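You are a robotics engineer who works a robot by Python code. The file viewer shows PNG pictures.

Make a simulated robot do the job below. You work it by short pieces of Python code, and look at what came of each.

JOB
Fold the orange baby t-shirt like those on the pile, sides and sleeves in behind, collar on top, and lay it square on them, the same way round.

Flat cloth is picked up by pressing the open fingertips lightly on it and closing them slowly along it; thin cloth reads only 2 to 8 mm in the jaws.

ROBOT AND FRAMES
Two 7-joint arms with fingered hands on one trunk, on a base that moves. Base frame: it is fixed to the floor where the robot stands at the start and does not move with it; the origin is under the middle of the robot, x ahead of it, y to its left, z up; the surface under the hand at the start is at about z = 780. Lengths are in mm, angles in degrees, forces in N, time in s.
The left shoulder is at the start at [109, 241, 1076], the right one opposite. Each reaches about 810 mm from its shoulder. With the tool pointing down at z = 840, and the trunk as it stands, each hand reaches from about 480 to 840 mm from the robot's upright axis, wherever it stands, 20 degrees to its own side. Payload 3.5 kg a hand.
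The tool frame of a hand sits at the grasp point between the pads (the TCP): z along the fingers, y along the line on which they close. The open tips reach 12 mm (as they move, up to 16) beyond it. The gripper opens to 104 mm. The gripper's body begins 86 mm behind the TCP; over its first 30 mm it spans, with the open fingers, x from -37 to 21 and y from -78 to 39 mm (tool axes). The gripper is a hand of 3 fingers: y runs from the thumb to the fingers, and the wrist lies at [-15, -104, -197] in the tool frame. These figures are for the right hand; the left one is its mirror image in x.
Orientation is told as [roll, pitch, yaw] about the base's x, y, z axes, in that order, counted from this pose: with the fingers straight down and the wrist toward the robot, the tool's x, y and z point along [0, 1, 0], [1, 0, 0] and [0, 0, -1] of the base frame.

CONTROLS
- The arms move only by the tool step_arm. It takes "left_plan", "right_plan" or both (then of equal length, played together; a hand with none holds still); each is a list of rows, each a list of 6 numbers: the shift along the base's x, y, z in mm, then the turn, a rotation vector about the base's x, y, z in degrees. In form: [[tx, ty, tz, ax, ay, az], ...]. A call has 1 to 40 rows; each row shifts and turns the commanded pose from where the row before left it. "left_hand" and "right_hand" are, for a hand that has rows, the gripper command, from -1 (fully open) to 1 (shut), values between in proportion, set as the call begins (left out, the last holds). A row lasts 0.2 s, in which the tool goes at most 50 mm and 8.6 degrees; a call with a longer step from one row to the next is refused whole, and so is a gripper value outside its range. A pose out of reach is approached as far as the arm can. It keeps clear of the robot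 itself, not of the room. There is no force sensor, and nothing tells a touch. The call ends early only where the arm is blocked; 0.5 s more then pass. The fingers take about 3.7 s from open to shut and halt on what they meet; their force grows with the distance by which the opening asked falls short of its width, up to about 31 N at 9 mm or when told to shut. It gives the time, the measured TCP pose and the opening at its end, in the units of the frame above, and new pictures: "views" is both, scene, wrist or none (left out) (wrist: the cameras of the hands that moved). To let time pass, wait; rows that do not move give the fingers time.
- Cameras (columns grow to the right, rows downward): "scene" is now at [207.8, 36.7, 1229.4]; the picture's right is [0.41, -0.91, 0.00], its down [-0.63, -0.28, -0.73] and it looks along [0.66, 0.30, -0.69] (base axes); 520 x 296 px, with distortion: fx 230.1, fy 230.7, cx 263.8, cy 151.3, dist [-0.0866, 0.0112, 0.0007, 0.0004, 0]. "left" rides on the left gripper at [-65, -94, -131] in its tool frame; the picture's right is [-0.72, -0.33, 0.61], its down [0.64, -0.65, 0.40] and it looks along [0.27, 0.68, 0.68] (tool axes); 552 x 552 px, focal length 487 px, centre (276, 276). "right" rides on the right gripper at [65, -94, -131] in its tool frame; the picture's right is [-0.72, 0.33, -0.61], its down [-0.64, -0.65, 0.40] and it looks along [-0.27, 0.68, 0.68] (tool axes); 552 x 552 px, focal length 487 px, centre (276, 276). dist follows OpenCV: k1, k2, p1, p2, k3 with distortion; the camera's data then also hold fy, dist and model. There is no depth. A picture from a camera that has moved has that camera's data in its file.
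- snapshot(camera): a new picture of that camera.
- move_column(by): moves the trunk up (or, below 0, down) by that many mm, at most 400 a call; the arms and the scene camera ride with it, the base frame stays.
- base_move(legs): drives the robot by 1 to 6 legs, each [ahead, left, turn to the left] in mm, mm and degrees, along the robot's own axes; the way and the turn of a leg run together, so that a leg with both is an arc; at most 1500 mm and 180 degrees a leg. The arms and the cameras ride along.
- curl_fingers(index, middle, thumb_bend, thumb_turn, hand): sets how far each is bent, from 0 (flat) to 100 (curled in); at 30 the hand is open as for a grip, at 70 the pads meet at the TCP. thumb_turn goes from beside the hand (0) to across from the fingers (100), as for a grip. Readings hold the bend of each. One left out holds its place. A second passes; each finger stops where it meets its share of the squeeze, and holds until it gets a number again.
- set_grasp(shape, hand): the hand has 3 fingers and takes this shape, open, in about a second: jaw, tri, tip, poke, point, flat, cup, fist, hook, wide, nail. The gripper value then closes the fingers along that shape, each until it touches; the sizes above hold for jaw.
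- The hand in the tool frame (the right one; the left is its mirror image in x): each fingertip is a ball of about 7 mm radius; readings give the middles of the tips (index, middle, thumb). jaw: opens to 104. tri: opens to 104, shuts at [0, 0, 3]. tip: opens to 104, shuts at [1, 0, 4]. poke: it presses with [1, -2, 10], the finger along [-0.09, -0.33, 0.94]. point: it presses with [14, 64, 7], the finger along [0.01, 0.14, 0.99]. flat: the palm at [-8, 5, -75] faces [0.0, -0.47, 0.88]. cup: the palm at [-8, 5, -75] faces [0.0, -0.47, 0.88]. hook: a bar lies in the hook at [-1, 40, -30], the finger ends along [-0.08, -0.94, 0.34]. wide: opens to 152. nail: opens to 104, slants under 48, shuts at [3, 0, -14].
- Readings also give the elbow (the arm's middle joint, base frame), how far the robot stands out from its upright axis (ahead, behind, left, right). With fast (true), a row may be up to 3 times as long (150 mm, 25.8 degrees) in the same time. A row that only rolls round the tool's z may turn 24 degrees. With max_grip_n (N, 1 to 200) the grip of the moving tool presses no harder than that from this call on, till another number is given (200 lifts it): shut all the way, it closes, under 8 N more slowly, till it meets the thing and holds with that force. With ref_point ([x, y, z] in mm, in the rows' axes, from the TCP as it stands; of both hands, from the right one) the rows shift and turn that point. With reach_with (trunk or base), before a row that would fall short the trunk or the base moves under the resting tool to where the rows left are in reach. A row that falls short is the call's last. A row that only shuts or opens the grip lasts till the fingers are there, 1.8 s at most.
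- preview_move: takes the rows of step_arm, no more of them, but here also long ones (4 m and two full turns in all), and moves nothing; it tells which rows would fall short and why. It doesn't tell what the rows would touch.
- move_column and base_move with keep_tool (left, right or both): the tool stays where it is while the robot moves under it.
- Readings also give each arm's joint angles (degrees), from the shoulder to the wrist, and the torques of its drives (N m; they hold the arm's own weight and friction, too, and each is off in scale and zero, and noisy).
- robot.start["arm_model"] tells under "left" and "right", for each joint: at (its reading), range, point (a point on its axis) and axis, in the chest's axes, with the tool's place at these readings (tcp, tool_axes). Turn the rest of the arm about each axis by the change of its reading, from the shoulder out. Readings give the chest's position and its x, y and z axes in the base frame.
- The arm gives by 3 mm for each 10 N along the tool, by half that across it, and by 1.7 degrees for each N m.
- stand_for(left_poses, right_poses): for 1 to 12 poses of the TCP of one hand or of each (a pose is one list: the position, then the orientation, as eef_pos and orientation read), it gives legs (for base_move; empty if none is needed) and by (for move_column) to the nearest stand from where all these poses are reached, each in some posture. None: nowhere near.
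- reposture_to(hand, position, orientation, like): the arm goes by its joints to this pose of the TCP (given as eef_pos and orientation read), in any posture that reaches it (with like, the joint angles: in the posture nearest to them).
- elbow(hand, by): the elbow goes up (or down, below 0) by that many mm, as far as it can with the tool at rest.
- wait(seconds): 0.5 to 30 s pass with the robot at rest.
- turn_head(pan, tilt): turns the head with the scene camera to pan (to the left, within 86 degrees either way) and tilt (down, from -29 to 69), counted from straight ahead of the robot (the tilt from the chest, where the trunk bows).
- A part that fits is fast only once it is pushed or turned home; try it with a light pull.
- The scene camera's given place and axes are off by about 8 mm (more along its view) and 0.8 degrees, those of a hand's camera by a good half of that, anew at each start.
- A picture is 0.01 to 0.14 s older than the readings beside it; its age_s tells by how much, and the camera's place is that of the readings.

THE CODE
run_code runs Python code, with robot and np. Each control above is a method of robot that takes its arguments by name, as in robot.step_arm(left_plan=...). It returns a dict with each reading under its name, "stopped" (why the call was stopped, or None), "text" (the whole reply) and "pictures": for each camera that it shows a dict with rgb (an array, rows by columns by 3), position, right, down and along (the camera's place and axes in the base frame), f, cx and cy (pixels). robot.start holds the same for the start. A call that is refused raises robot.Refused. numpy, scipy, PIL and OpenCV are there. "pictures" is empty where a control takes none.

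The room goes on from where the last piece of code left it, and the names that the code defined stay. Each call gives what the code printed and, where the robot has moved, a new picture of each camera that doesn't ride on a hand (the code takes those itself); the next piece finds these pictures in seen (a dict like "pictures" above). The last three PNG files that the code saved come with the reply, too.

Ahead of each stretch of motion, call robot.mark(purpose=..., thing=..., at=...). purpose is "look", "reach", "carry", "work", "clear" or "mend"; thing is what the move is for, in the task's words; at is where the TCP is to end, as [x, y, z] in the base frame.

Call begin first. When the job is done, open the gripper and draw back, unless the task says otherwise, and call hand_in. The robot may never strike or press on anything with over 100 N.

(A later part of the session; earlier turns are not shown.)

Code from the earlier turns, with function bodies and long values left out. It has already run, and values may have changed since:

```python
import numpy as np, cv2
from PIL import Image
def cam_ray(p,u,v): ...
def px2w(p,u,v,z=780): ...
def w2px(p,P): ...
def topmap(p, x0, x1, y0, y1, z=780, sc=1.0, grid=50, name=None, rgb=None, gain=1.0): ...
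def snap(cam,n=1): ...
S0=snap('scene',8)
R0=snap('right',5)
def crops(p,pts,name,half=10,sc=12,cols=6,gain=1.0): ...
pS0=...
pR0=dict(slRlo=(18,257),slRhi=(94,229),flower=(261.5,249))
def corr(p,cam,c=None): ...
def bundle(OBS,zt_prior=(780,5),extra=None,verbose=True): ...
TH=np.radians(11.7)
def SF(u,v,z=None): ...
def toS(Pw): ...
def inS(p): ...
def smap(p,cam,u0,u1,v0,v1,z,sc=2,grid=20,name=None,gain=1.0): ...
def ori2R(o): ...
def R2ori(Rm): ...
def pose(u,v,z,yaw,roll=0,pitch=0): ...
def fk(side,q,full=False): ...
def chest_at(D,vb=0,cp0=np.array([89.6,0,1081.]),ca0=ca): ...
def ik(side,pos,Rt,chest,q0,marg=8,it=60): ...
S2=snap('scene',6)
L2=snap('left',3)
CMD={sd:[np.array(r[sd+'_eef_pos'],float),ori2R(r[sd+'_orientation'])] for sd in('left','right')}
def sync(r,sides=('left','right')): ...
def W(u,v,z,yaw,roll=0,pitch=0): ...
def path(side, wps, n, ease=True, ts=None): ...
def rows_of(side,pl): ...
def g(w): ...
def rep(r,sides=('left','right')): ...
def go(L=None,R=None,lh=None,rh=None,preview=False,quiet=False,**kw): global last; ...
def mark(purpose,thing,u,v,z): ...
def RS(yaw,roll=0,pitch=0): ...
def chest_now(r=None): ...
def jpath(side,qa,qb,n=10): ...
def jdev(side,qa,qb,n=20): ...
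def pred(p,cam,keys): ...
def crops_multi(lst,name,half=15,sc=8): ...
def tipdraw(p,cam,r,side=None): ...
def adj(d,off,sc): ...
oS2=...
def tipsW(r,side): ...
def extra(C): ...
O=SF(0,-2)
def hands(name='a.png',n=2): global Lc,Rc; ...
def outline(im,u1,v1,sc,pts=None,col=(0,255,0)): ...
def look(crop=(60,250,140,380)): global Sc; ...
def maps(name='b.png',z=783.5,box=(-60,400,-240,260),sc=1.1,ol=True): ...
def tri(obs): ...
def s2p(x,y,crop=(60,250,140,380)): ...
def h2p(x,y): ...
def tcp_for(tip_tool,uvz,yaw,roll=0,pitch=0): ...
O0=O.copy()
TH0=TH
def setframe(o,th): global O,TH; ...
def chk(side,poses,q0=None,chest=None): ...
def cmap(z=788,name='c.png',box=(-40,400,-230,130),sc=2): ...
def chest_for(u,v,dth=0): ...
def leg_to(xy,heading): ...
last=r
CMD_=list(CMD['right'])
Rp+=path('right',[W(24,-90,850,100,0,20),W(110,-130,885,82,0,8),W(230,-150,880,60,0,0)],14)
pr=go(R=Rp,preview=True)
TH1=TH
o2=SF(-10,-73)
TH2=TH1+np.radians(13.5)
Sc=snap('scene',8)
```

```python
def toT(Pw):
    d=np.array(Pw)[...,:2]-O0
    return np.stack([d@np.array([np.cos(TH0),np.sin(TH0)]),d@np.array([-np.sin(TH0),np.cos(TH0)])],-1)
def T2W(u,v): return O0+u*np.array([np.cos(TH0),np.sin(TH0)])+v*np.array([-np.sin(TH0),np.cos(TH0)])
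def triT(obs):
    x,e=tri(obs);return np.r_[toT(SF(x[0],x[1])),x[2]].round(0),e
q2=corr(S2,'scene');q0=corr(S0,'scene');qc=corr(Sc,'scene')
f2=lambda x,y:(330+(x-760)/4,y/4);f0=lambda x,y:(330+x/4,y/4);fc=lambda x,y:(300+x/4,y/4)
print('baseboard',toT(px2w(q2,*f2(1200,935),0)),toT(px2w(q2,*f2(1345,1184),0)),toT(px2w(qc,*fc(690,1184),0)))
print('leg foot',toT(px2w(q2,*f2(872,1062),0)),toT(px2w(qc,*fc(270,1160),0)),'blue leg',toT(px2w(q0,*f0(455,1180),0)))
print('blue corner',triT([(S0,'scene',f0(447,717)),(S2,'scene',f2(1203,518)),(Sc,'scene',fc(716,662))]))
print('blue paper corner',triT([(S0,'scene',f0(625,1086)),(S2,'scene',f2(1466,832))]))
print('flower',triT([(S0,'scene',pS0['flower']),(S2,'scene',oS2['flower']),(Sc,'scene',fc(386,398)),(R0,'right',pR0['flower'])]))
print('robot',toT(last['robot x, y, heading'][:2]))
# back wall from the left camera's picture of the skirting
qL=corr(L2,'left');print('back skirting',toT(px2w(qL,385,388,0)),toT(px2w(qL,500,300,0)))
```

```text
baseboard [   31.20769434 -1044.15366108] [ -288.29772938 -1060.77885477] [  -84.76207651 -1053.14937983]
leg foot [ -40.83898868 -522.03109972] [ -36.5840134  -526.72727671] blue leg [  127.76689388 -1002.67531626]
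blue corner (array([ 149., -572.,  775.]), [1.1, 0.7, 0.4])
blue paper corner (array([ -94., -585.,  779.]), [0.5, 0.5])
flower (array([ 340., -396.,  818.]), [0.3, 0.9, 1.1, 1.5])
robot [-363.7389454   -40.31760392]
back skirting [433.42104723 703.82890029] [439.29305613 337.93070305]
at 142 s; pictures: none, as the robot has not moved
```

```python
for D in(385,405):
    print('D',D,'table frame',toT(SF(-D,0)))
    c=chest_for(-D,0)
    chk('left',[(325,54,796,-22,0,5),(300,54,880,-22,0,-5),(178,54,950,-22,0,-25),(70,54,900,-22,0,-40),(20,54,825,-22,0,-45),(20,54,825,-22,0,-58)],chest=c)
    chk('right',[(335,-50,796,22,0,5),(178,-50,950,22,0,-25),(70,-50,900,22,0,-40),(15,-50,825,22,0,-45),(15,-50,825,22,0,-58)],chest=c)
Image.fromarray(np.hstack([cv2.resize(Lc['rgb'][0:160,360:552],None,fx=4.5,fy=4.5,interpolation=cv2.INTER_CUBIC)[:720],cv2.resize(Rc['rgb'][90:330,120:330],None,fx=3,fy=3,interpolation=cv2.INTER_CUBIC)])).save('a.png')
print('left shoulder corner',tri([(Lc,'left',h2p(592,207)),(Rc,'right',h2p(1206,198)),(Sc,'scene',s2p(362,333))]))
print('left collar tip',tri([(Lc,'left',h2p(557,187)),(Rc,'right',h2p(1238,269)),(Sc,'scene',s2p(400,308))]))
print('right collar tip',tri([(Lc,'left',h2p(566,52)),(Sc,'scene',s2p(565,260))]))
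print('right shoulder corner',tri([(Lc,'left',h2p(585,18)),(Sc,'scene',s2p(588,264))]))
print('right seam top',tri([(Lc,'left',h2p(660,45)),(Rc,'right',h2p(1198,361)),(Sc,'scene',s2p(545,318))]))
print('cuff top corner',tri([(Lc,'left',h2p(722,80)),(Rc,'right',h2p(1055,150))]))
```

```text
D 385 table frame [-383.06802418 -231.95066549]
left (325, 54, 796, -22, 0, 5) err 0.0 [ 91.   9. -77.  50.  62. -59.  21.] elbow [ 19. 259.] 1012.0
left (300, 54, 880, -22, 0, -5) err 0.0 [ 93.  21. -74.  78.  54. -64.  36.] elbow [ 12. 323.] 1028.0
left (178, 54, 950, -22, 0, -25) err 0.0 [ 85.  36. -67. 126.  29. -77.  62.] elbow [-28. 398.] 1002.0
left (70, 54, 900, -22, 0, -40) err 27.2 [ 67.  39. -83. 144. -16. -81.  75.] elbow [-74. 407.] 924.0
left (20, 54, 825, -22, 0, -45) err 2.7 [  55.   42. -102.  144.  -49.  -82.   84.] elbow [-122.  422.] 889.0
left (20, 54, 825, -22, 0, -58) err 0.0 [  53.   43. -107.  137.  -70.  -81.   94.] elbow [-134.  424.] 882.0
right (335, -50, 796, 22, 0, 5) err 0.0 [ 96.   6. -90.  43.  75. -53.  20.] elbow [  24. -243.] 1034.0
right (178, -50, 950, 22, 0, -25) err 0.0 [ 93.  38. -76. 126.  31. -74.  68.] elbow [ -24. -403.] 1033.0
right (70, -50, 900, 22, 0, -40) err 25.4 [ 71.  38. -87. 144. -16. -84.  78.] elbow [ -61. -404.] 938.0
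right (15, -50, 825, 22, 0, -45) err 3.4 [ 49.  42. -97. 144. -50. -80.  80.] elbow [-141. -420.] 873.0
right (15, -50, 825, 22, 0, -58) err 0.0 [  47.   43. -102.  137.  -71.  -77.   91.] elbow [-153. -424.] 869.0
D 405 table frame [-401.4973976  -239.71971919]
left (325, 54, 796, -22, 0, 5) err 0.0 [ 92.   3. -75.  37.  64. -57.  13.] elbow [  1. 227.] 1018.0
left (300, 54, 880, -22, 0, -5) err 0.0 [ 94.  18. -73.  71.  55. -63.  32.] elbow [ -4. 308.] 1029.0
left (178, 54, 950, -22, 0, -25) err 0.0 [ 85.  35. -66. 122.  30. -74.  59.] elbow [-46. 394.] 1000.0
left (70, 54, 900, -22, 0, -40) err 11.5 [ 65.  40. -78. 144. -13. -79.  72.] elbow [-101.  415.] 923.0
left (20, 54, 825, -22, 0, -45) err 0.0 [ 50.  44. -92. 143. -45. -75.  81.] elbow [-159.  427.] 881.0
left (20, 54, 825, -22, 0, -58) err 0.0 [ 47.  44. -96. 135. -68. -73.  93.] elbow [-173.  429.] 874.0
right (335, -50, 796, 22, 0, 5) err 0.0 [ 97.  -3. -89.  24.  82. -52.   6.] elbow [   1. -197.] 1036.0
right (178, -50, 950, 22, 0, -25) err 0.0 [ 93.  37. -75. 122.  31. -71.  65.] elbow [ -42. -399.] 1030.0
right (70, -50, 900, 22, 0, -40) err 9.9 [ 71.  40. -84. 144. -13. -81.  77.] elbow [ -86. -413.] 943.0
right (15, -50, 825, 22, 0, -45) err 0.0 [ 56.  42. -99. 143. -46. -80.  84.] elbow [-138. -421.] 891.0
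right (15, -50, 825, 22, 0, -58) err 0.0 [  53.   42. -104.  135.  -67.  -79.   94.] elbow [-150. -422.] 882.0
left shoulder corner (array([328.5,  69.5, 793. ]), [4.1, 3.8, 1.8])
left collar tip (array([351.9,  41.9, 781.2]), [1.1, 1.9, 1.4])
right collar tip (array([350.6, -51.6, 783.5]), [0.1, 0.1])
right shoulder corner (array([335.5, -59.7, 791.2]), [0.3, 0.3])
right seam top (array([300.1, -21.1, 790.9]), [6.1, 1.8, 4.5])
cuff top corner (array([250.4,  58.1, 813.5]), [10.0, 10.0])
at 142 s; pictures: a.png
```

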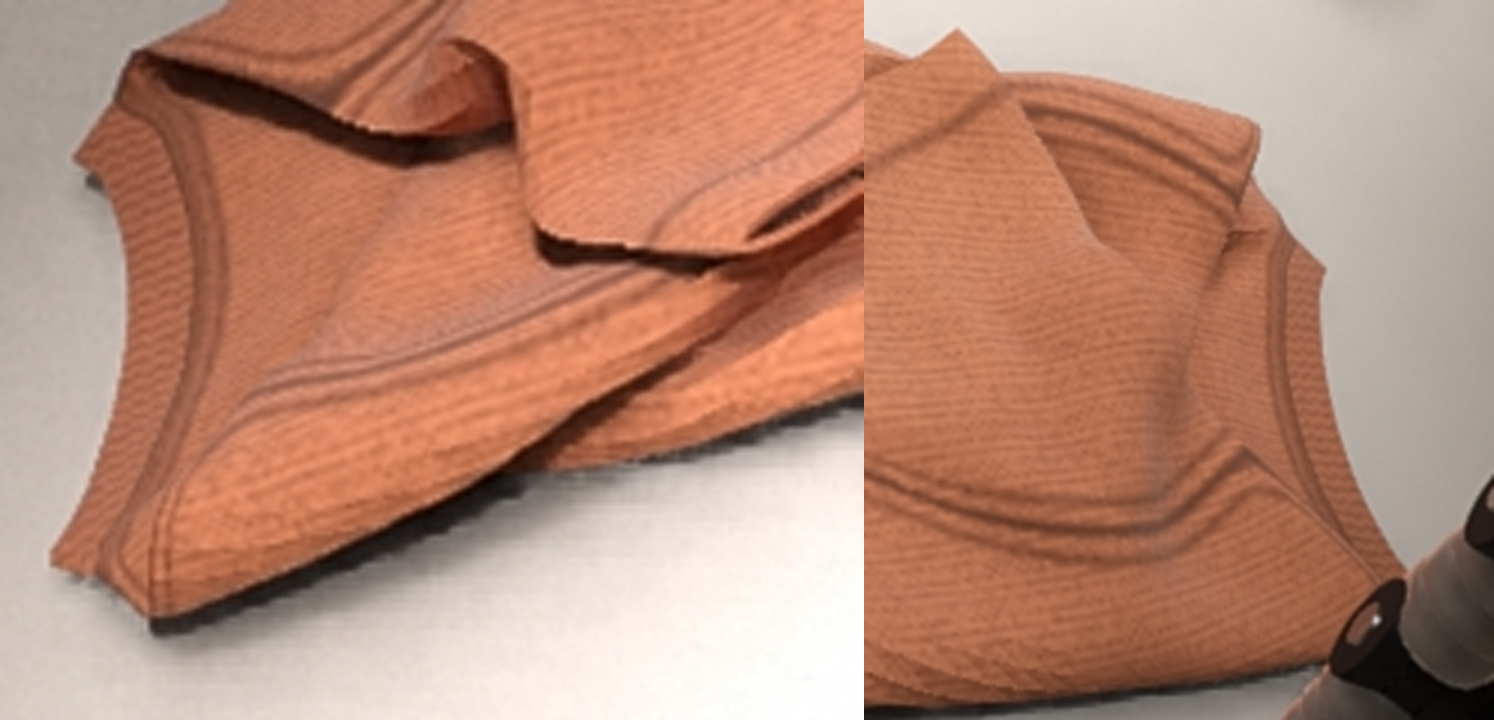

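```python
leg=leg_to(SF(-368,0),np.degrees(TH));print(leg)
mark("reach","orange baby t-shirt, both shoulders",335,52,830)
r=robot.base_move(legs=[leg]);last=r;print(r['stopped'],r['robot x, y, heading'],toS(r['robot x, y, heading'][:2]));sync(r);rep(r)
Lp=path('left',[W(300,120,880,-26,-8,0),W(333,54,835,-18,-10,0)],12)
Rp=path('right',[W(300,-110,870,32,6,0),W(335,-48,835,18,10,0)],12)
pr=go(Lp,Rp,preview=True)
```

```text
[-54.74259867181924, -177.2433031966783, 13.658255147435064]
None [170.6, -29.9, 34.8] [-362.15030022    0.61903312]
t 143.9 stopped None chest z 1080.9
left uvz [196.8 237.4] 899.4 err [0. 0. 0.] rot err 0.0 w 24.3 bend [62.0, 61.0, 61.0, 100.0]
    tips tool [[-6.4, 19.8, 3.5], [11.5, 18.9, 3.5], [0.1, -18.9, 3.1]] uvz [[207.7, 219.7, 895.9], [218.7, 233.9, 896.0], [182.6, 249.8, 896.3]]
    q [85.6, 59.0, -61.8, 107.2, 81.2, -67.1, 4.4] tau [11.14, 2.08, 5.95, 0.75, -0.17, 0.49, 0.05] elbow [-85. 487.] 1032.0
right uvz [ 197.8 -168. ] 879.6 err [0. 0. 0.] rot err 0.0 w 24.3 bend [60.0, 61.0, 60.0, 100.0]
    tips tool [[6.1, 19.7, 4.0], [-11.0, 18.5, 3.6], [-0.6, -20.5, 2.7]] uvz [[202.3, -147.9, 875.5], [216.5, -157.4, 875.9], [188.2, -186.1, 877.0]]
    q [96.7, 51.1, -79.3, 100.5, 93.9, -59.5, -13.0] tau [11.16, 1.08, 7.5, 1.25, 0.19, 0.61, 0.04] elbow [ -43. -456.] 1053.0
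left_plan 12 max step 26.7 2.9
right_plan 12 max step 20.9 5.3
every row is in reach
left fingertips at the last pose, as now bent (base frame): [[733.0, 409.0, 832.0], [728.0, 425.0, 830.0], [695.0, 404.0, 832.0]]
right fingertips at the last pose, as now bent (base frame): [[780.0, 345.0, 832.0], [792.0, 334.0, 829.0], [760.0, 310.0, 832.0]]
at 144 s; pictures: scene
```

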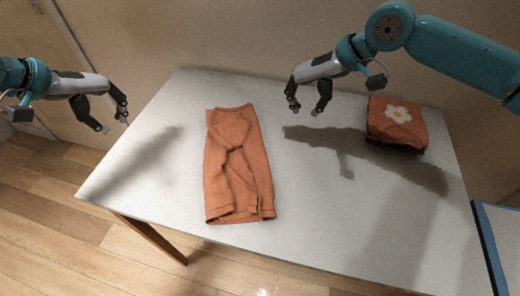

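```python
Sb=snap('scene',5)
r=go(Lp,Rp,lh=g(34),rh=g(34));look()
ims=[smap(p_,c,260,400,-110,110,785,sc=2.6) for p_,c in((Sb,'scene'),(Lc,'left'),(Rc,'right'))];Image.fromarray(np.hstack(ims)).save('c.png')
```

```text
t 146.8 stopped None chest z 1080.4
left uvz [332.5  53.4] 835.6 err [-0.1 -0.8  0.6] rot err 0.2 w 34.6 bend [58.0, 57.0, 57.0, 100.0]
    tips tool [[-6.5, 22.8, 4.3], [11.8, 24.0, 3.7], [-0.1, -25.7, 3.1]] uvz [[351.9, 39.5, 832.5], [358.7, 56.4, 829.9], [307.8, 60.8, 832.6]]
    q [88.3, 17.4, -69.6, 65.6, 60.4, -59.9, 31.2] tau [14.51, 0.04, 4.92, 1.64, -0.37, 0.6, 0.01] elbow [ 30. 306.] 1003.0
right uvz [334.5 -48. ] 835.0 err [-0.4 -0.3  0. ] rot err 0.2 w 33.1 bend [57.0, 57.0, 57.0, 100.0]
    tips tool [[6.3, 22.8, 3.6], [-11.6, 23.8, 4.3], [0.4, -25.3, 3.6]] uvz [[354.0, -34.5, 832.5], [360.4, -50.8, 828.8], [310.1, -54.9, 831.5]]
    q [96.2, 18.7, -84.8, 65.3, 69.7, -52.5, 35.9] tau [14.76, 0.63, 6.51, 2.0, -0.19, 0.67, -0.01] elbow [  38. -309.] 1036.0
at 147 s; pictures: scene, a.png, b.png, c.png
```

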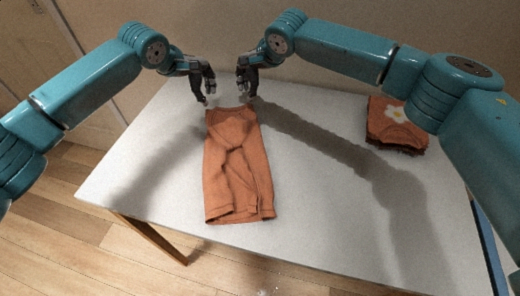

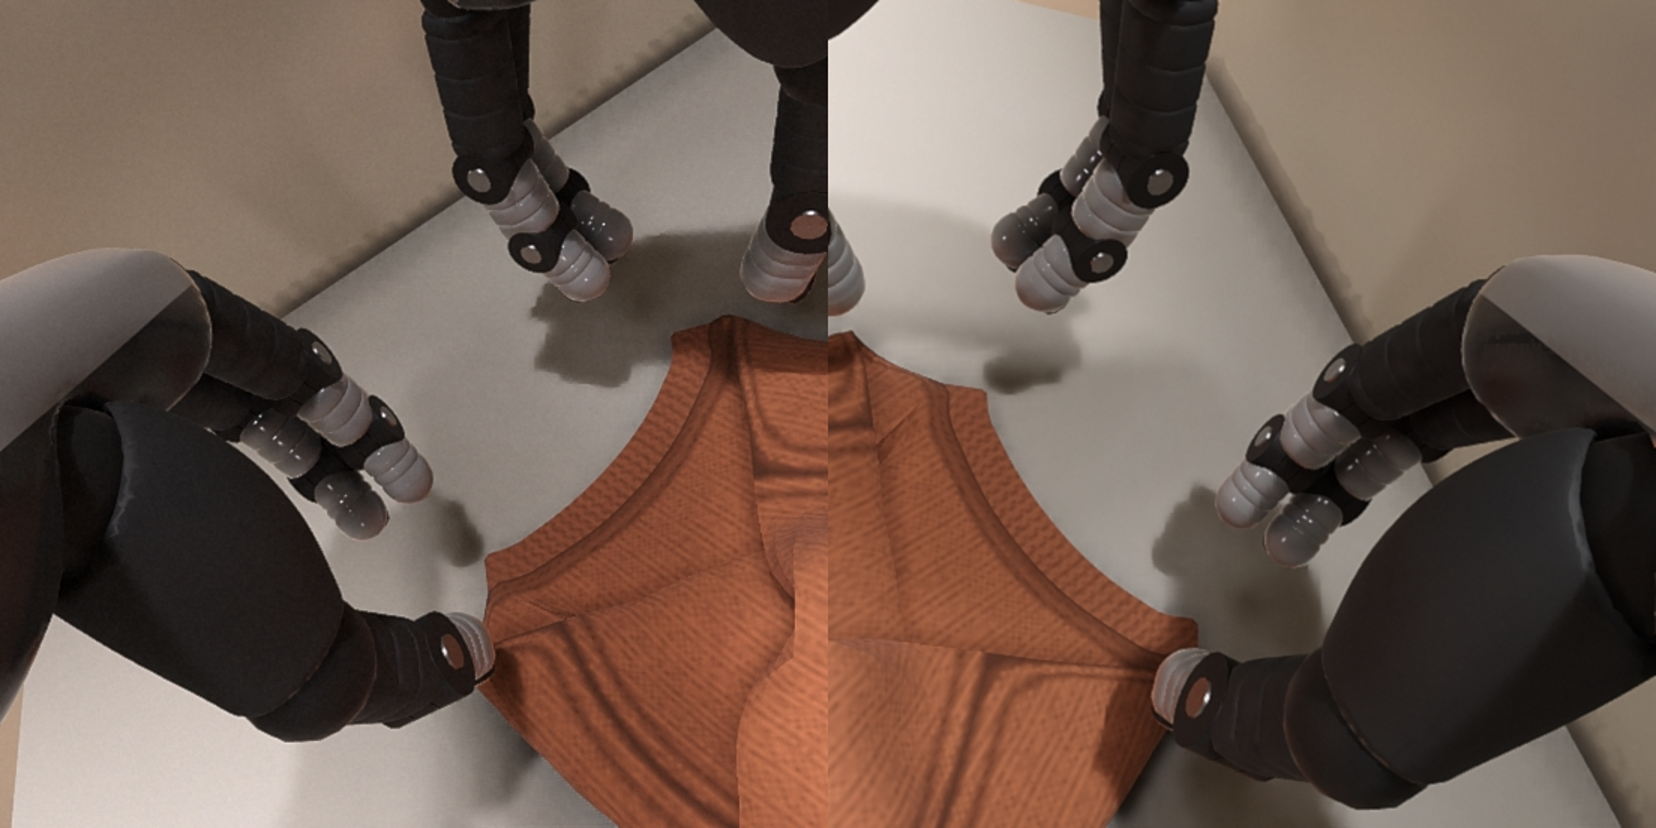

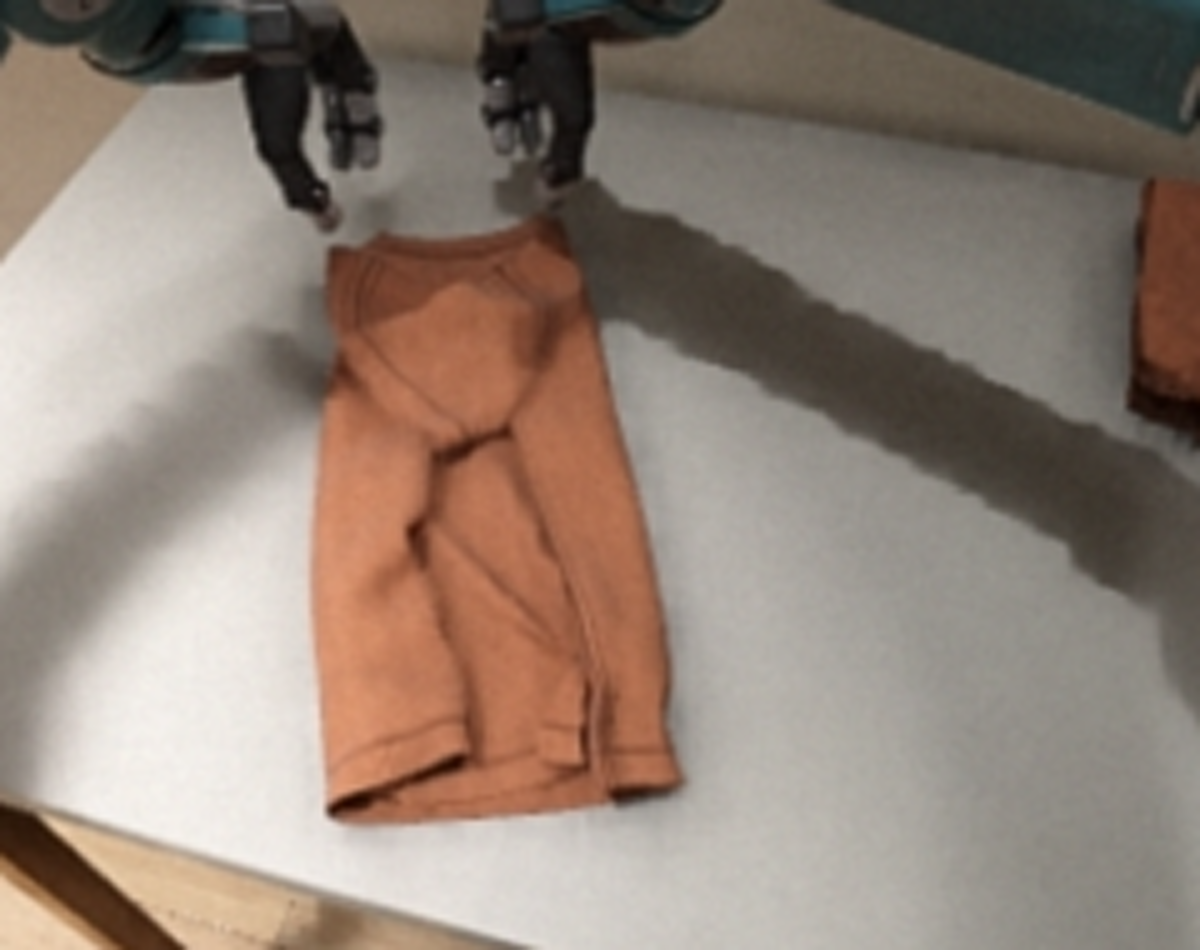

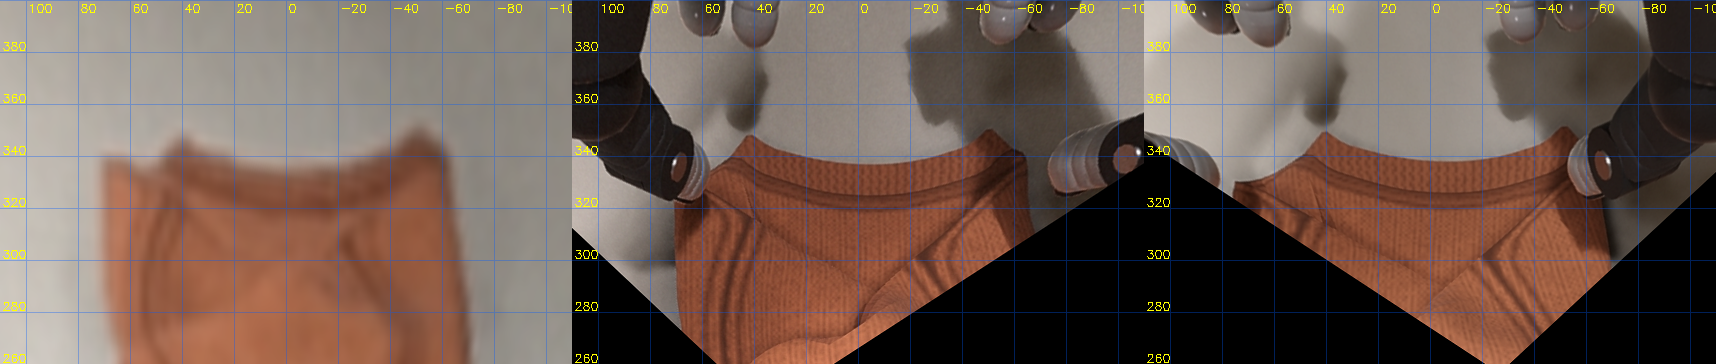

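```python
mark("reach","orange baby t-shirt, both shoulders",332,49,794)
r=go(path('left',[W(331,49,802,-18,-6,2),W(331,49,794,-18,-6,2)],6,ts=[0.6,1]),path('right',[W(335,-47,802,18,6,2),W(335,-47,794,18,6,2)],6,ts=[0.6,1]))
hands('c.png')
```

```text
t 149.2 stopped None chest z 1080.8
left uvz [331.7  49.5] 794.6 err [0.3 0.8 0.6] rot err 0.1 w 35.0 bend [58.0, 57.0, 57.0, 100.0]
    tips tool [[-6.5, 22.8, 4.3], [11.8, 24.0, 3.7], [-0.1, -25.7, 3.1]] uvz [[351.1, 35.9, 790.2], [357.8, 52.9, 788.8], [307.0, 57.1, 792.4]]
    q [86.3, 13.8, -72.3, 61.0, 56.6, -58.9, 30.9] tau [14.92, -0.84, 4.37, 1.95, -0.37, 0.49, 0.07] elbow [ 30. 288.] 991.0
right uvz [334.9 -47.4] 794.3 err [ 0.2 -0.3  0.3] rot err 0.1 w 30.8 bend [57.0, 57.0, 59.0, 100.0]
    tips tool [[6.3, 22.8, 3.6], [-11.6, 23.8, 4.3], [0.5, -25.0, 4.4]] uvz [[354.5, -34.0, 790.6], [360.8, -50.6, 788.0], [310.7, -54.2, 790.8]]
    q [94.5, 15.1, -88.8, 60.3, 67.9, -51.0, 35.6] tau [14.85, -0.3, 5.62, 1.42, -0.05, 0.28, -0.07] elbow [  40. -290.] 1025.0
at 149 s; pictures: scene, c.png
```

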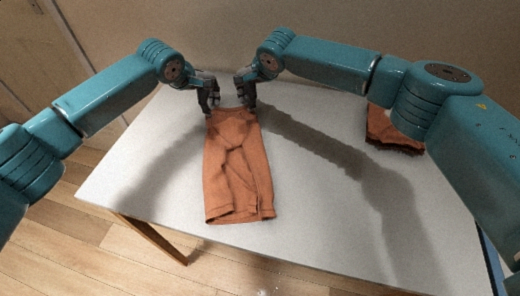

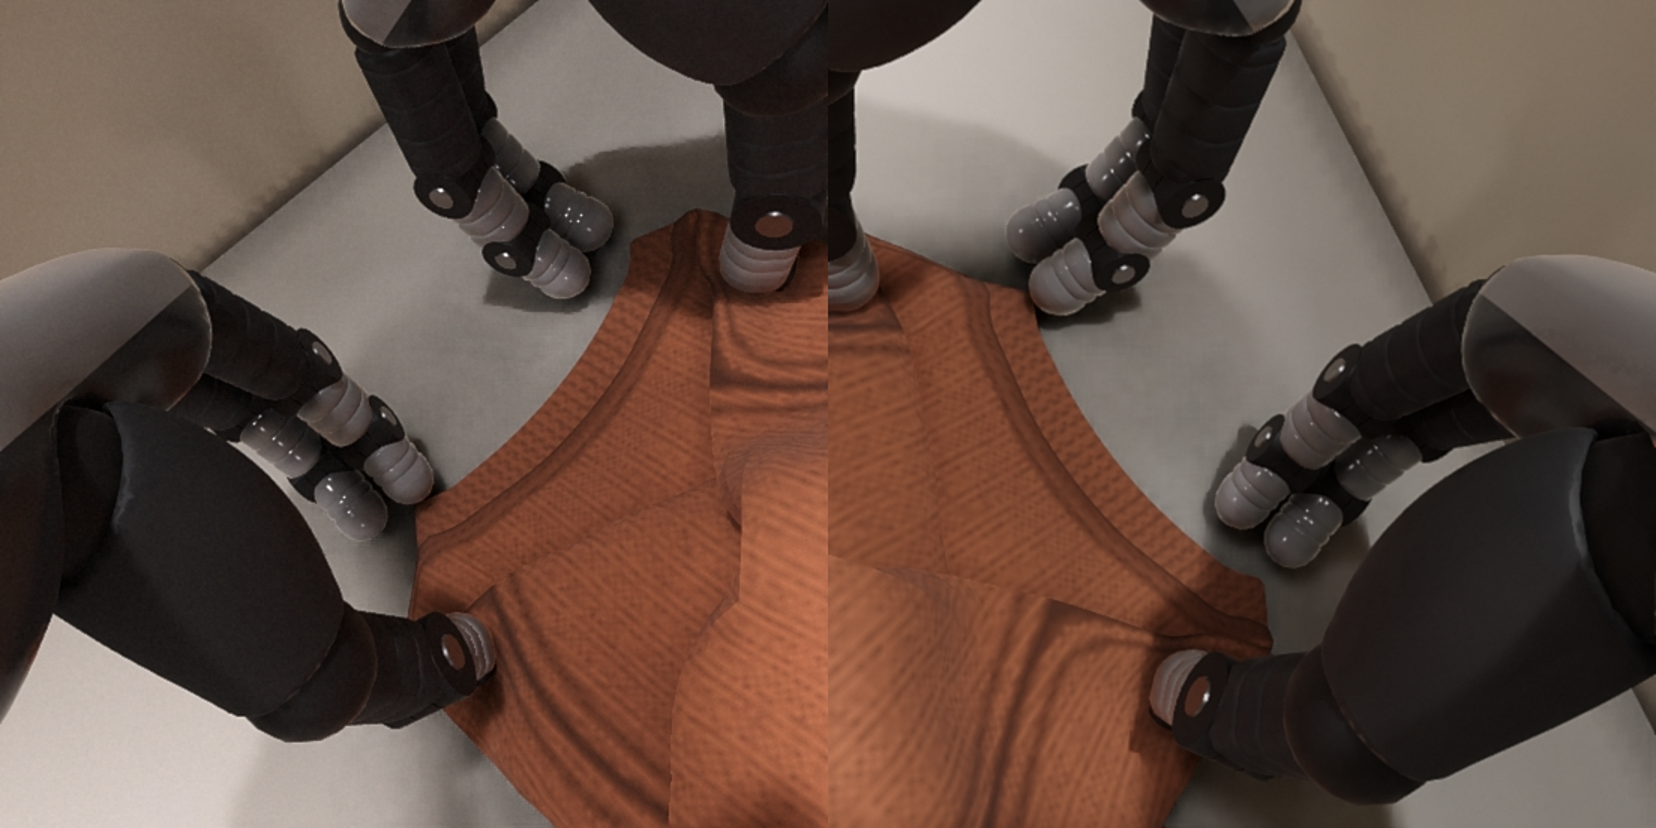

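```python
mark("work","orange baby t-shirt, pinch both shoulders",318,53,793)
dl=np.array([np.cos(np.radians(-18)),np.sin(np.radians(-18))]);dr=dl*[1,-1]
Lp=[W(*(np.array([331,49])-dl*min((i+1)*2.8,16)),793,-18,-6,1) for i in range(9)]
Rp=[W(*(np.array([335,-47])-dr*min((i+1)*2.8,16)),793,18,6,1) for i in range(9)]
r=go(Lp,Rp,lh=1,rh=1);hands('c.png')
mark("work","orange baby t-shirt, fold collar end over",308,54,838)
r=go(path('left',[W(314,54,812,-18,-6,0),W(306,54,838,-18,-6,-5)],5),path('right',[W(318,-52,812,18,6,0),W(310,-52,838,18,6,-5)],5));look()
```

```text
t 151.4 stopped None chest z 1080.8
left uvz [315.9  54.8] 794.9 err [-0.4  0.7  1.9] rot err 0.1 w 0.0 bend [70.0, 71.0, 70.0, 100.0]
    tips tool [[-5.5, 2.0, 3.9], [11.4, -0.1, 4.0], [-0.4, -7.2, 4.4]] uvz [[315.9, 48.6, 791.6], [319.1, 65.2, 789.7], [308.7, 56.2, 790.7]]
    q [84.8, 17.8, -72.5, 69.3, 53.9, -59.9, 35.3] tau [13.42, 0.35, 3.69, 1.58, -0.45, 0.17, 0.0] elbow [ 24. 307.] 985.0
right uvz [319.8 -52.2] 794.6 err [ 0.2 -0.2  1.6] rot err 0.1 w 0.0 bend [71.0, 71.0, 70.0, 100.0]
    tips tool [[5.5, -0.9, 3.2], [-10.0, 4.5, 3.3], [0.1, -3.4, 2.3]] uvz [[317.1, -47.0, 792.0], [327.0, -60.0, 790.2], [316.4, -53.0, 792.4]]
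    q [94.2, 19.0, -89.4, 68.4, 64.1, -51.4, 41.2] tau [12.75, 0.27, 5.36, 1.66, -0.08, 0.19, -0.06] elbow [  35. -310.] 1024.0
t 153.3 stopped None chest z 1081.5
left uvz [306.5  55.5] 838.2 err [-0.5  1.5  0.2] rot err 0.4 w 0.0 bend [70.0, 72.0, 70.0, 100.0]
    tips tool [[-7.3, 3.2, 4.4], [10.7, -0.9, 2.9], [0.8, -2.1, 2.3]] uvz [[307.5, 47.1, 834.9], [309.2, 65.5, 834.2], [304.9, 56.6, 835.6]]
    q [86.3, 23.4, -72.4, 82.0, 49.3, -60.8, 43.0] tau [14.23, -0.15, 5.21, 1.76, -0.41, 0.51, 0.02] elbow [ 19. 337.] 995.0
right uvz [309.4 -53.1] 838.1 err [ 0.1 -1.2  0.1] rot err 0.2 w 0.0 bend [71.0, 70.0, 70.0, 100.0]
    tips tool [[6.1, -2.0, 3.0], [-14.3, 5.2, 3.5], [-2.9, -1.1, 1.3]] uvz [[305.7, -47.6, 835.6], [319.0, -64.6, 833.6], [309.3, -56.0, 836.4]]
    q [96.4, 24.9, -88.0, 81.3, 56.7, -53.0, 49.9] tau [13.92, -0.12, 6.78, 1.35, -0.23, 0.42, 0.02] elbow [  28. -340.] 1038.0
at 157 s; pictures: scene, c.png, a.png, b.png
```

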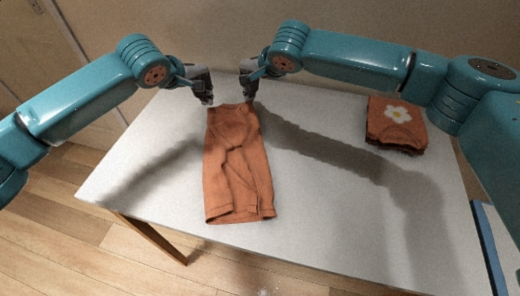

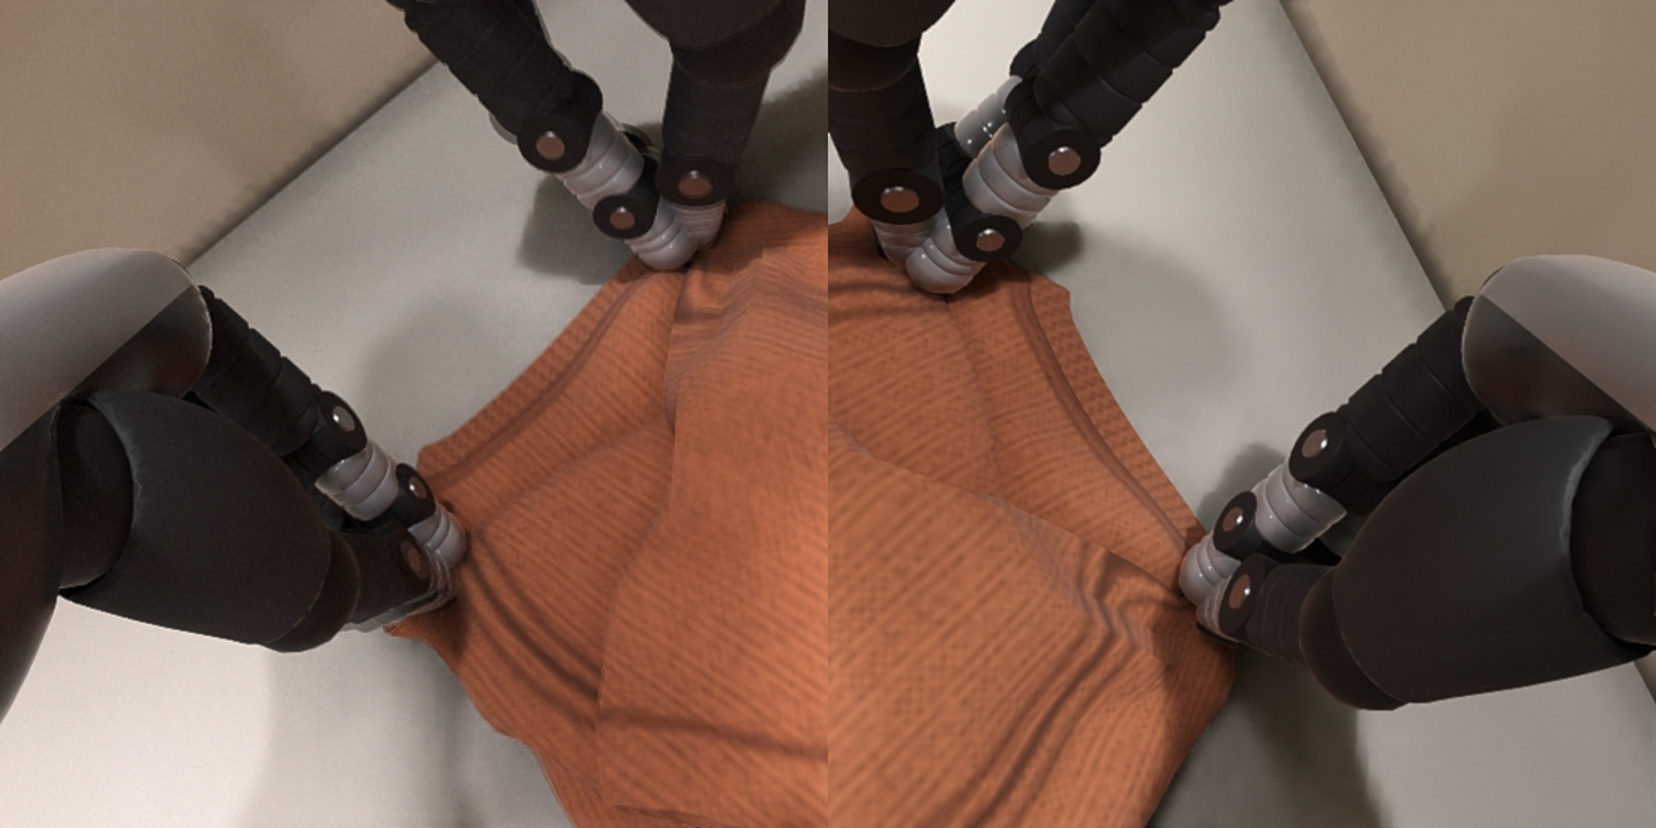

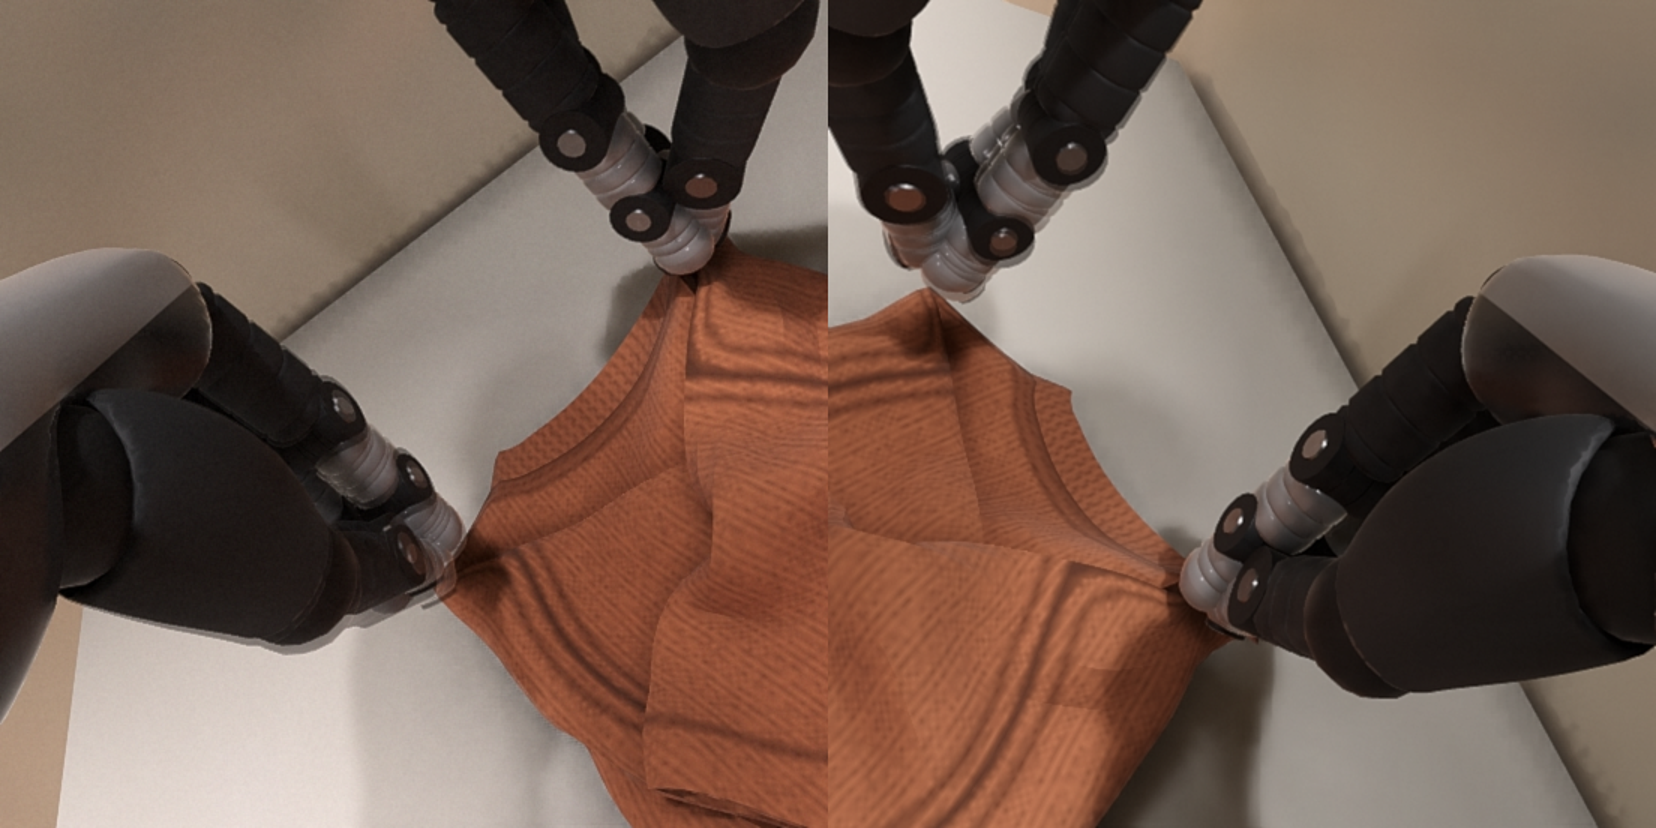

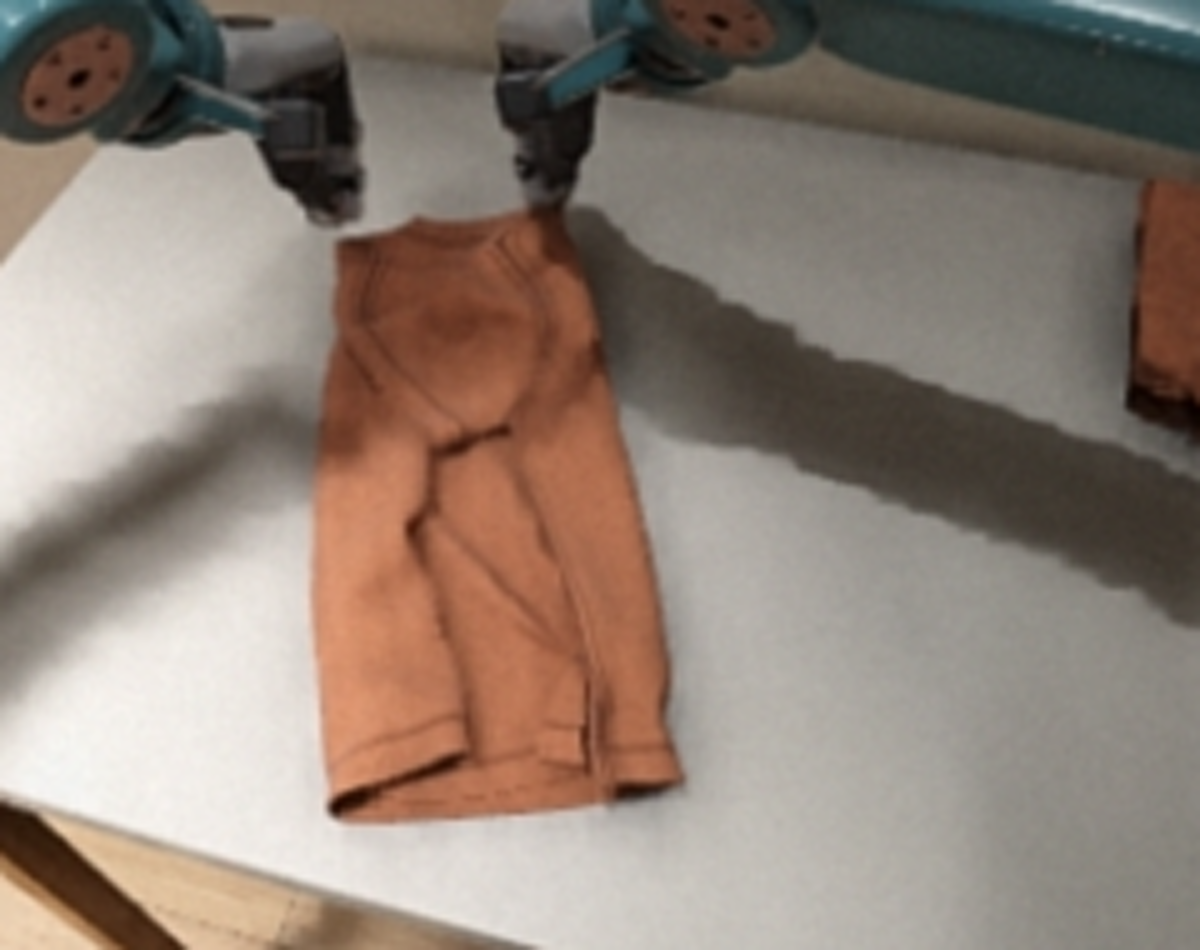

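```python
r=robot.wait(seconds=0.5) if False else None
Lc=snap('left',2);Rc=snap('right',2);Sc=snap('scene',4)
a=cv2.resize(Rc['rgb'][130:260,10:160],None,fx=5,fy=5,interpolation=cv2.INTER_CUBIC);b=cv2.resize(Lc['rgb'][120:250,390:540],None,fx=5,fy=5,interpolation=cv2.INTER_CUBIC)
c=cv2.resize(Lc['rgb'][320:450,230:380],None,fx=5,fy=5,interpolation=cv2.INTER_CUBIC);d=cv2.resize(Rc['rgb'][330:460,190:340],None,fx=5,fy=5,interpolation=cv2.INTER_CUBIC)
Image.fromarray(np.clip(np.vstack([np.hstack([a,b]),np.hstack([c,d])])*1.3,0,255).astype(np.uint8)).save('a.png')
print('left apex',tri([(Rc,'right',h2p(928,289)),(Sc,'scene',s2p(337,238))]))
print('left collar tip',tri([(Rc,'right',h2p(1070,388)),(Lc,'left',h2p(497,452))]))
```

```text
left apex (array([327.2,  62.7, 800.9]), [0.0, 0.0])
left collar tip (array([346.8,  18.8, 796.1]), [0.7, 0.7])
at 161 s; pictures: a.png
```

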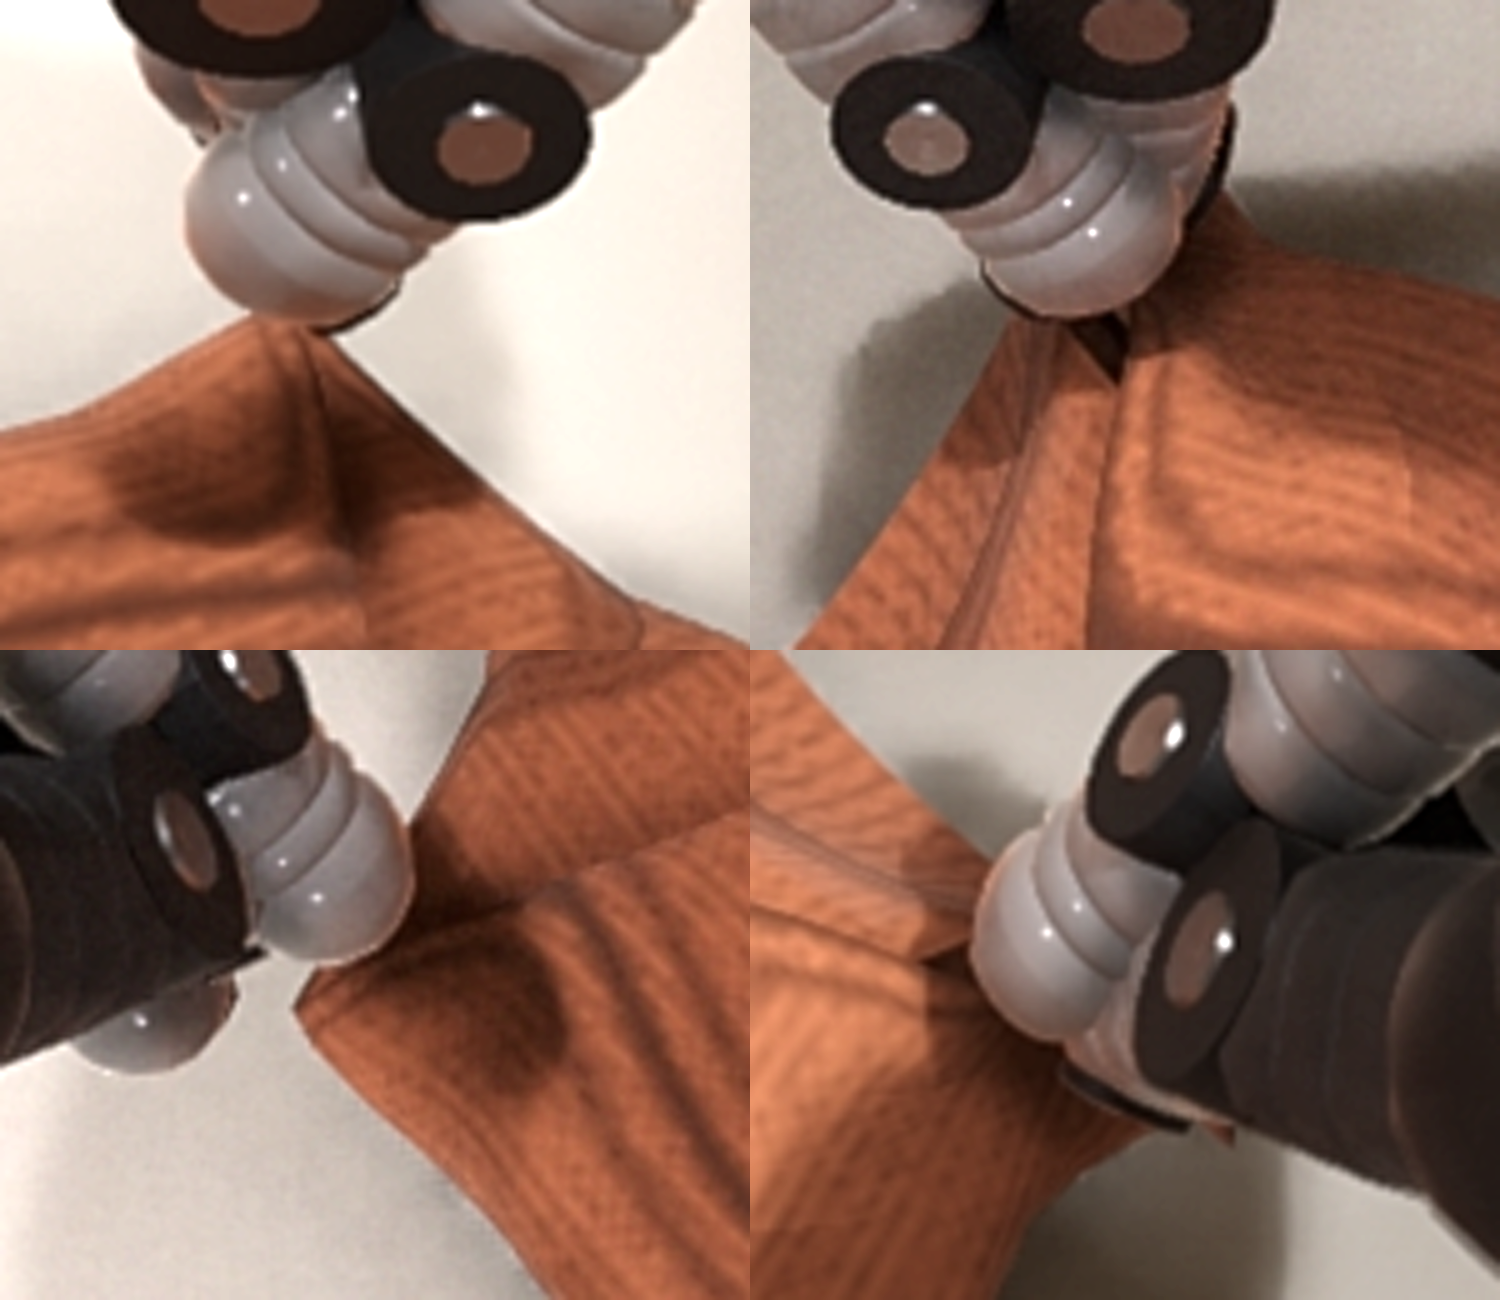

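```python
mark("mend","orange baby t-shirt, left shoulder",325,60,880)
Lp=path('left',[W(322,60,868,-18,-10,10),W(325,62,885,-16,-13,22)],8)
Rp=path('right',[W(302,-52,862,18,7,-8),W(288,-52,888,18,8,-12)],8)
pr=go(Lp,Rp,preview=True)
if 'every row is in reach' in pr['text']:
    r=go(Lp,Rp,lh=g(40));look()
```

```text
left_plan 8 max step 9.0 4.8
right_plan 8 max step 9.2 1.3
every row is in reach
left fingertips at the last pose, as now bent (base frame): [[703.0, 404.0, 885.0], [698.0, 421.0, 880.0], [706.0, 414.0, 883.0]]
right fingertips at the last pose, as now bent (base frame): [[730.0, 298.0, 885.0], [751.0, 292.0, 883.0], [738.0, 293.0, 885.0]]
t 163.8 stopped None chest z 1081.3
left uvz [324.6  63.5] 884.7 err [-1.2  1.  -0.3] rot err 0.6 w 39.1 bend [55.0, 55.0, 54.0, 100.0]
    tips tool [[-6.8, 27.5, 4.2], [10.9, 27.3, 4.0], [-0.5, -27.8, 2.8]] uvz [[346.1, 49.3, 872.2], [349.4, 66.3, 868.8], [298.5, 69.9, 892.5]]
    q [103.7, -5.2, -65.0, 14.2, 75.6, -79.0, 7.6] tau [16.38, -0.02, 1.29, 2.76, -0.04, 0.29, 0.01] elbow [ 41. 189.] 1085.0
right uvz [287.5 -52.2] 887.6 err [-0.3 -0.5 -0.4] rot err 0.4 w 0.0 bend [72.0, 70.0, 70.0, 100.0]
    tips tool [[6.1, -2.0, 3.0], [-14.3, 5.2, 3.5], [-2.9, -1.1, 1.3]] uvz [[284.1, -46.5, 885.1], [297.6, -63.3, 883.3], [287.6, -55.0, 885.7]]
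    q [98.7, 31.6, -86.1, 95.2, 50.7, -54.1, 58.9] tau [13.47, -0.2, 7.58, 1.03, -0.39, 0.58, 0.04] elbow [  17. -372.] 1051.0
at 164 s; pictures: scene, a.png, b.png
```

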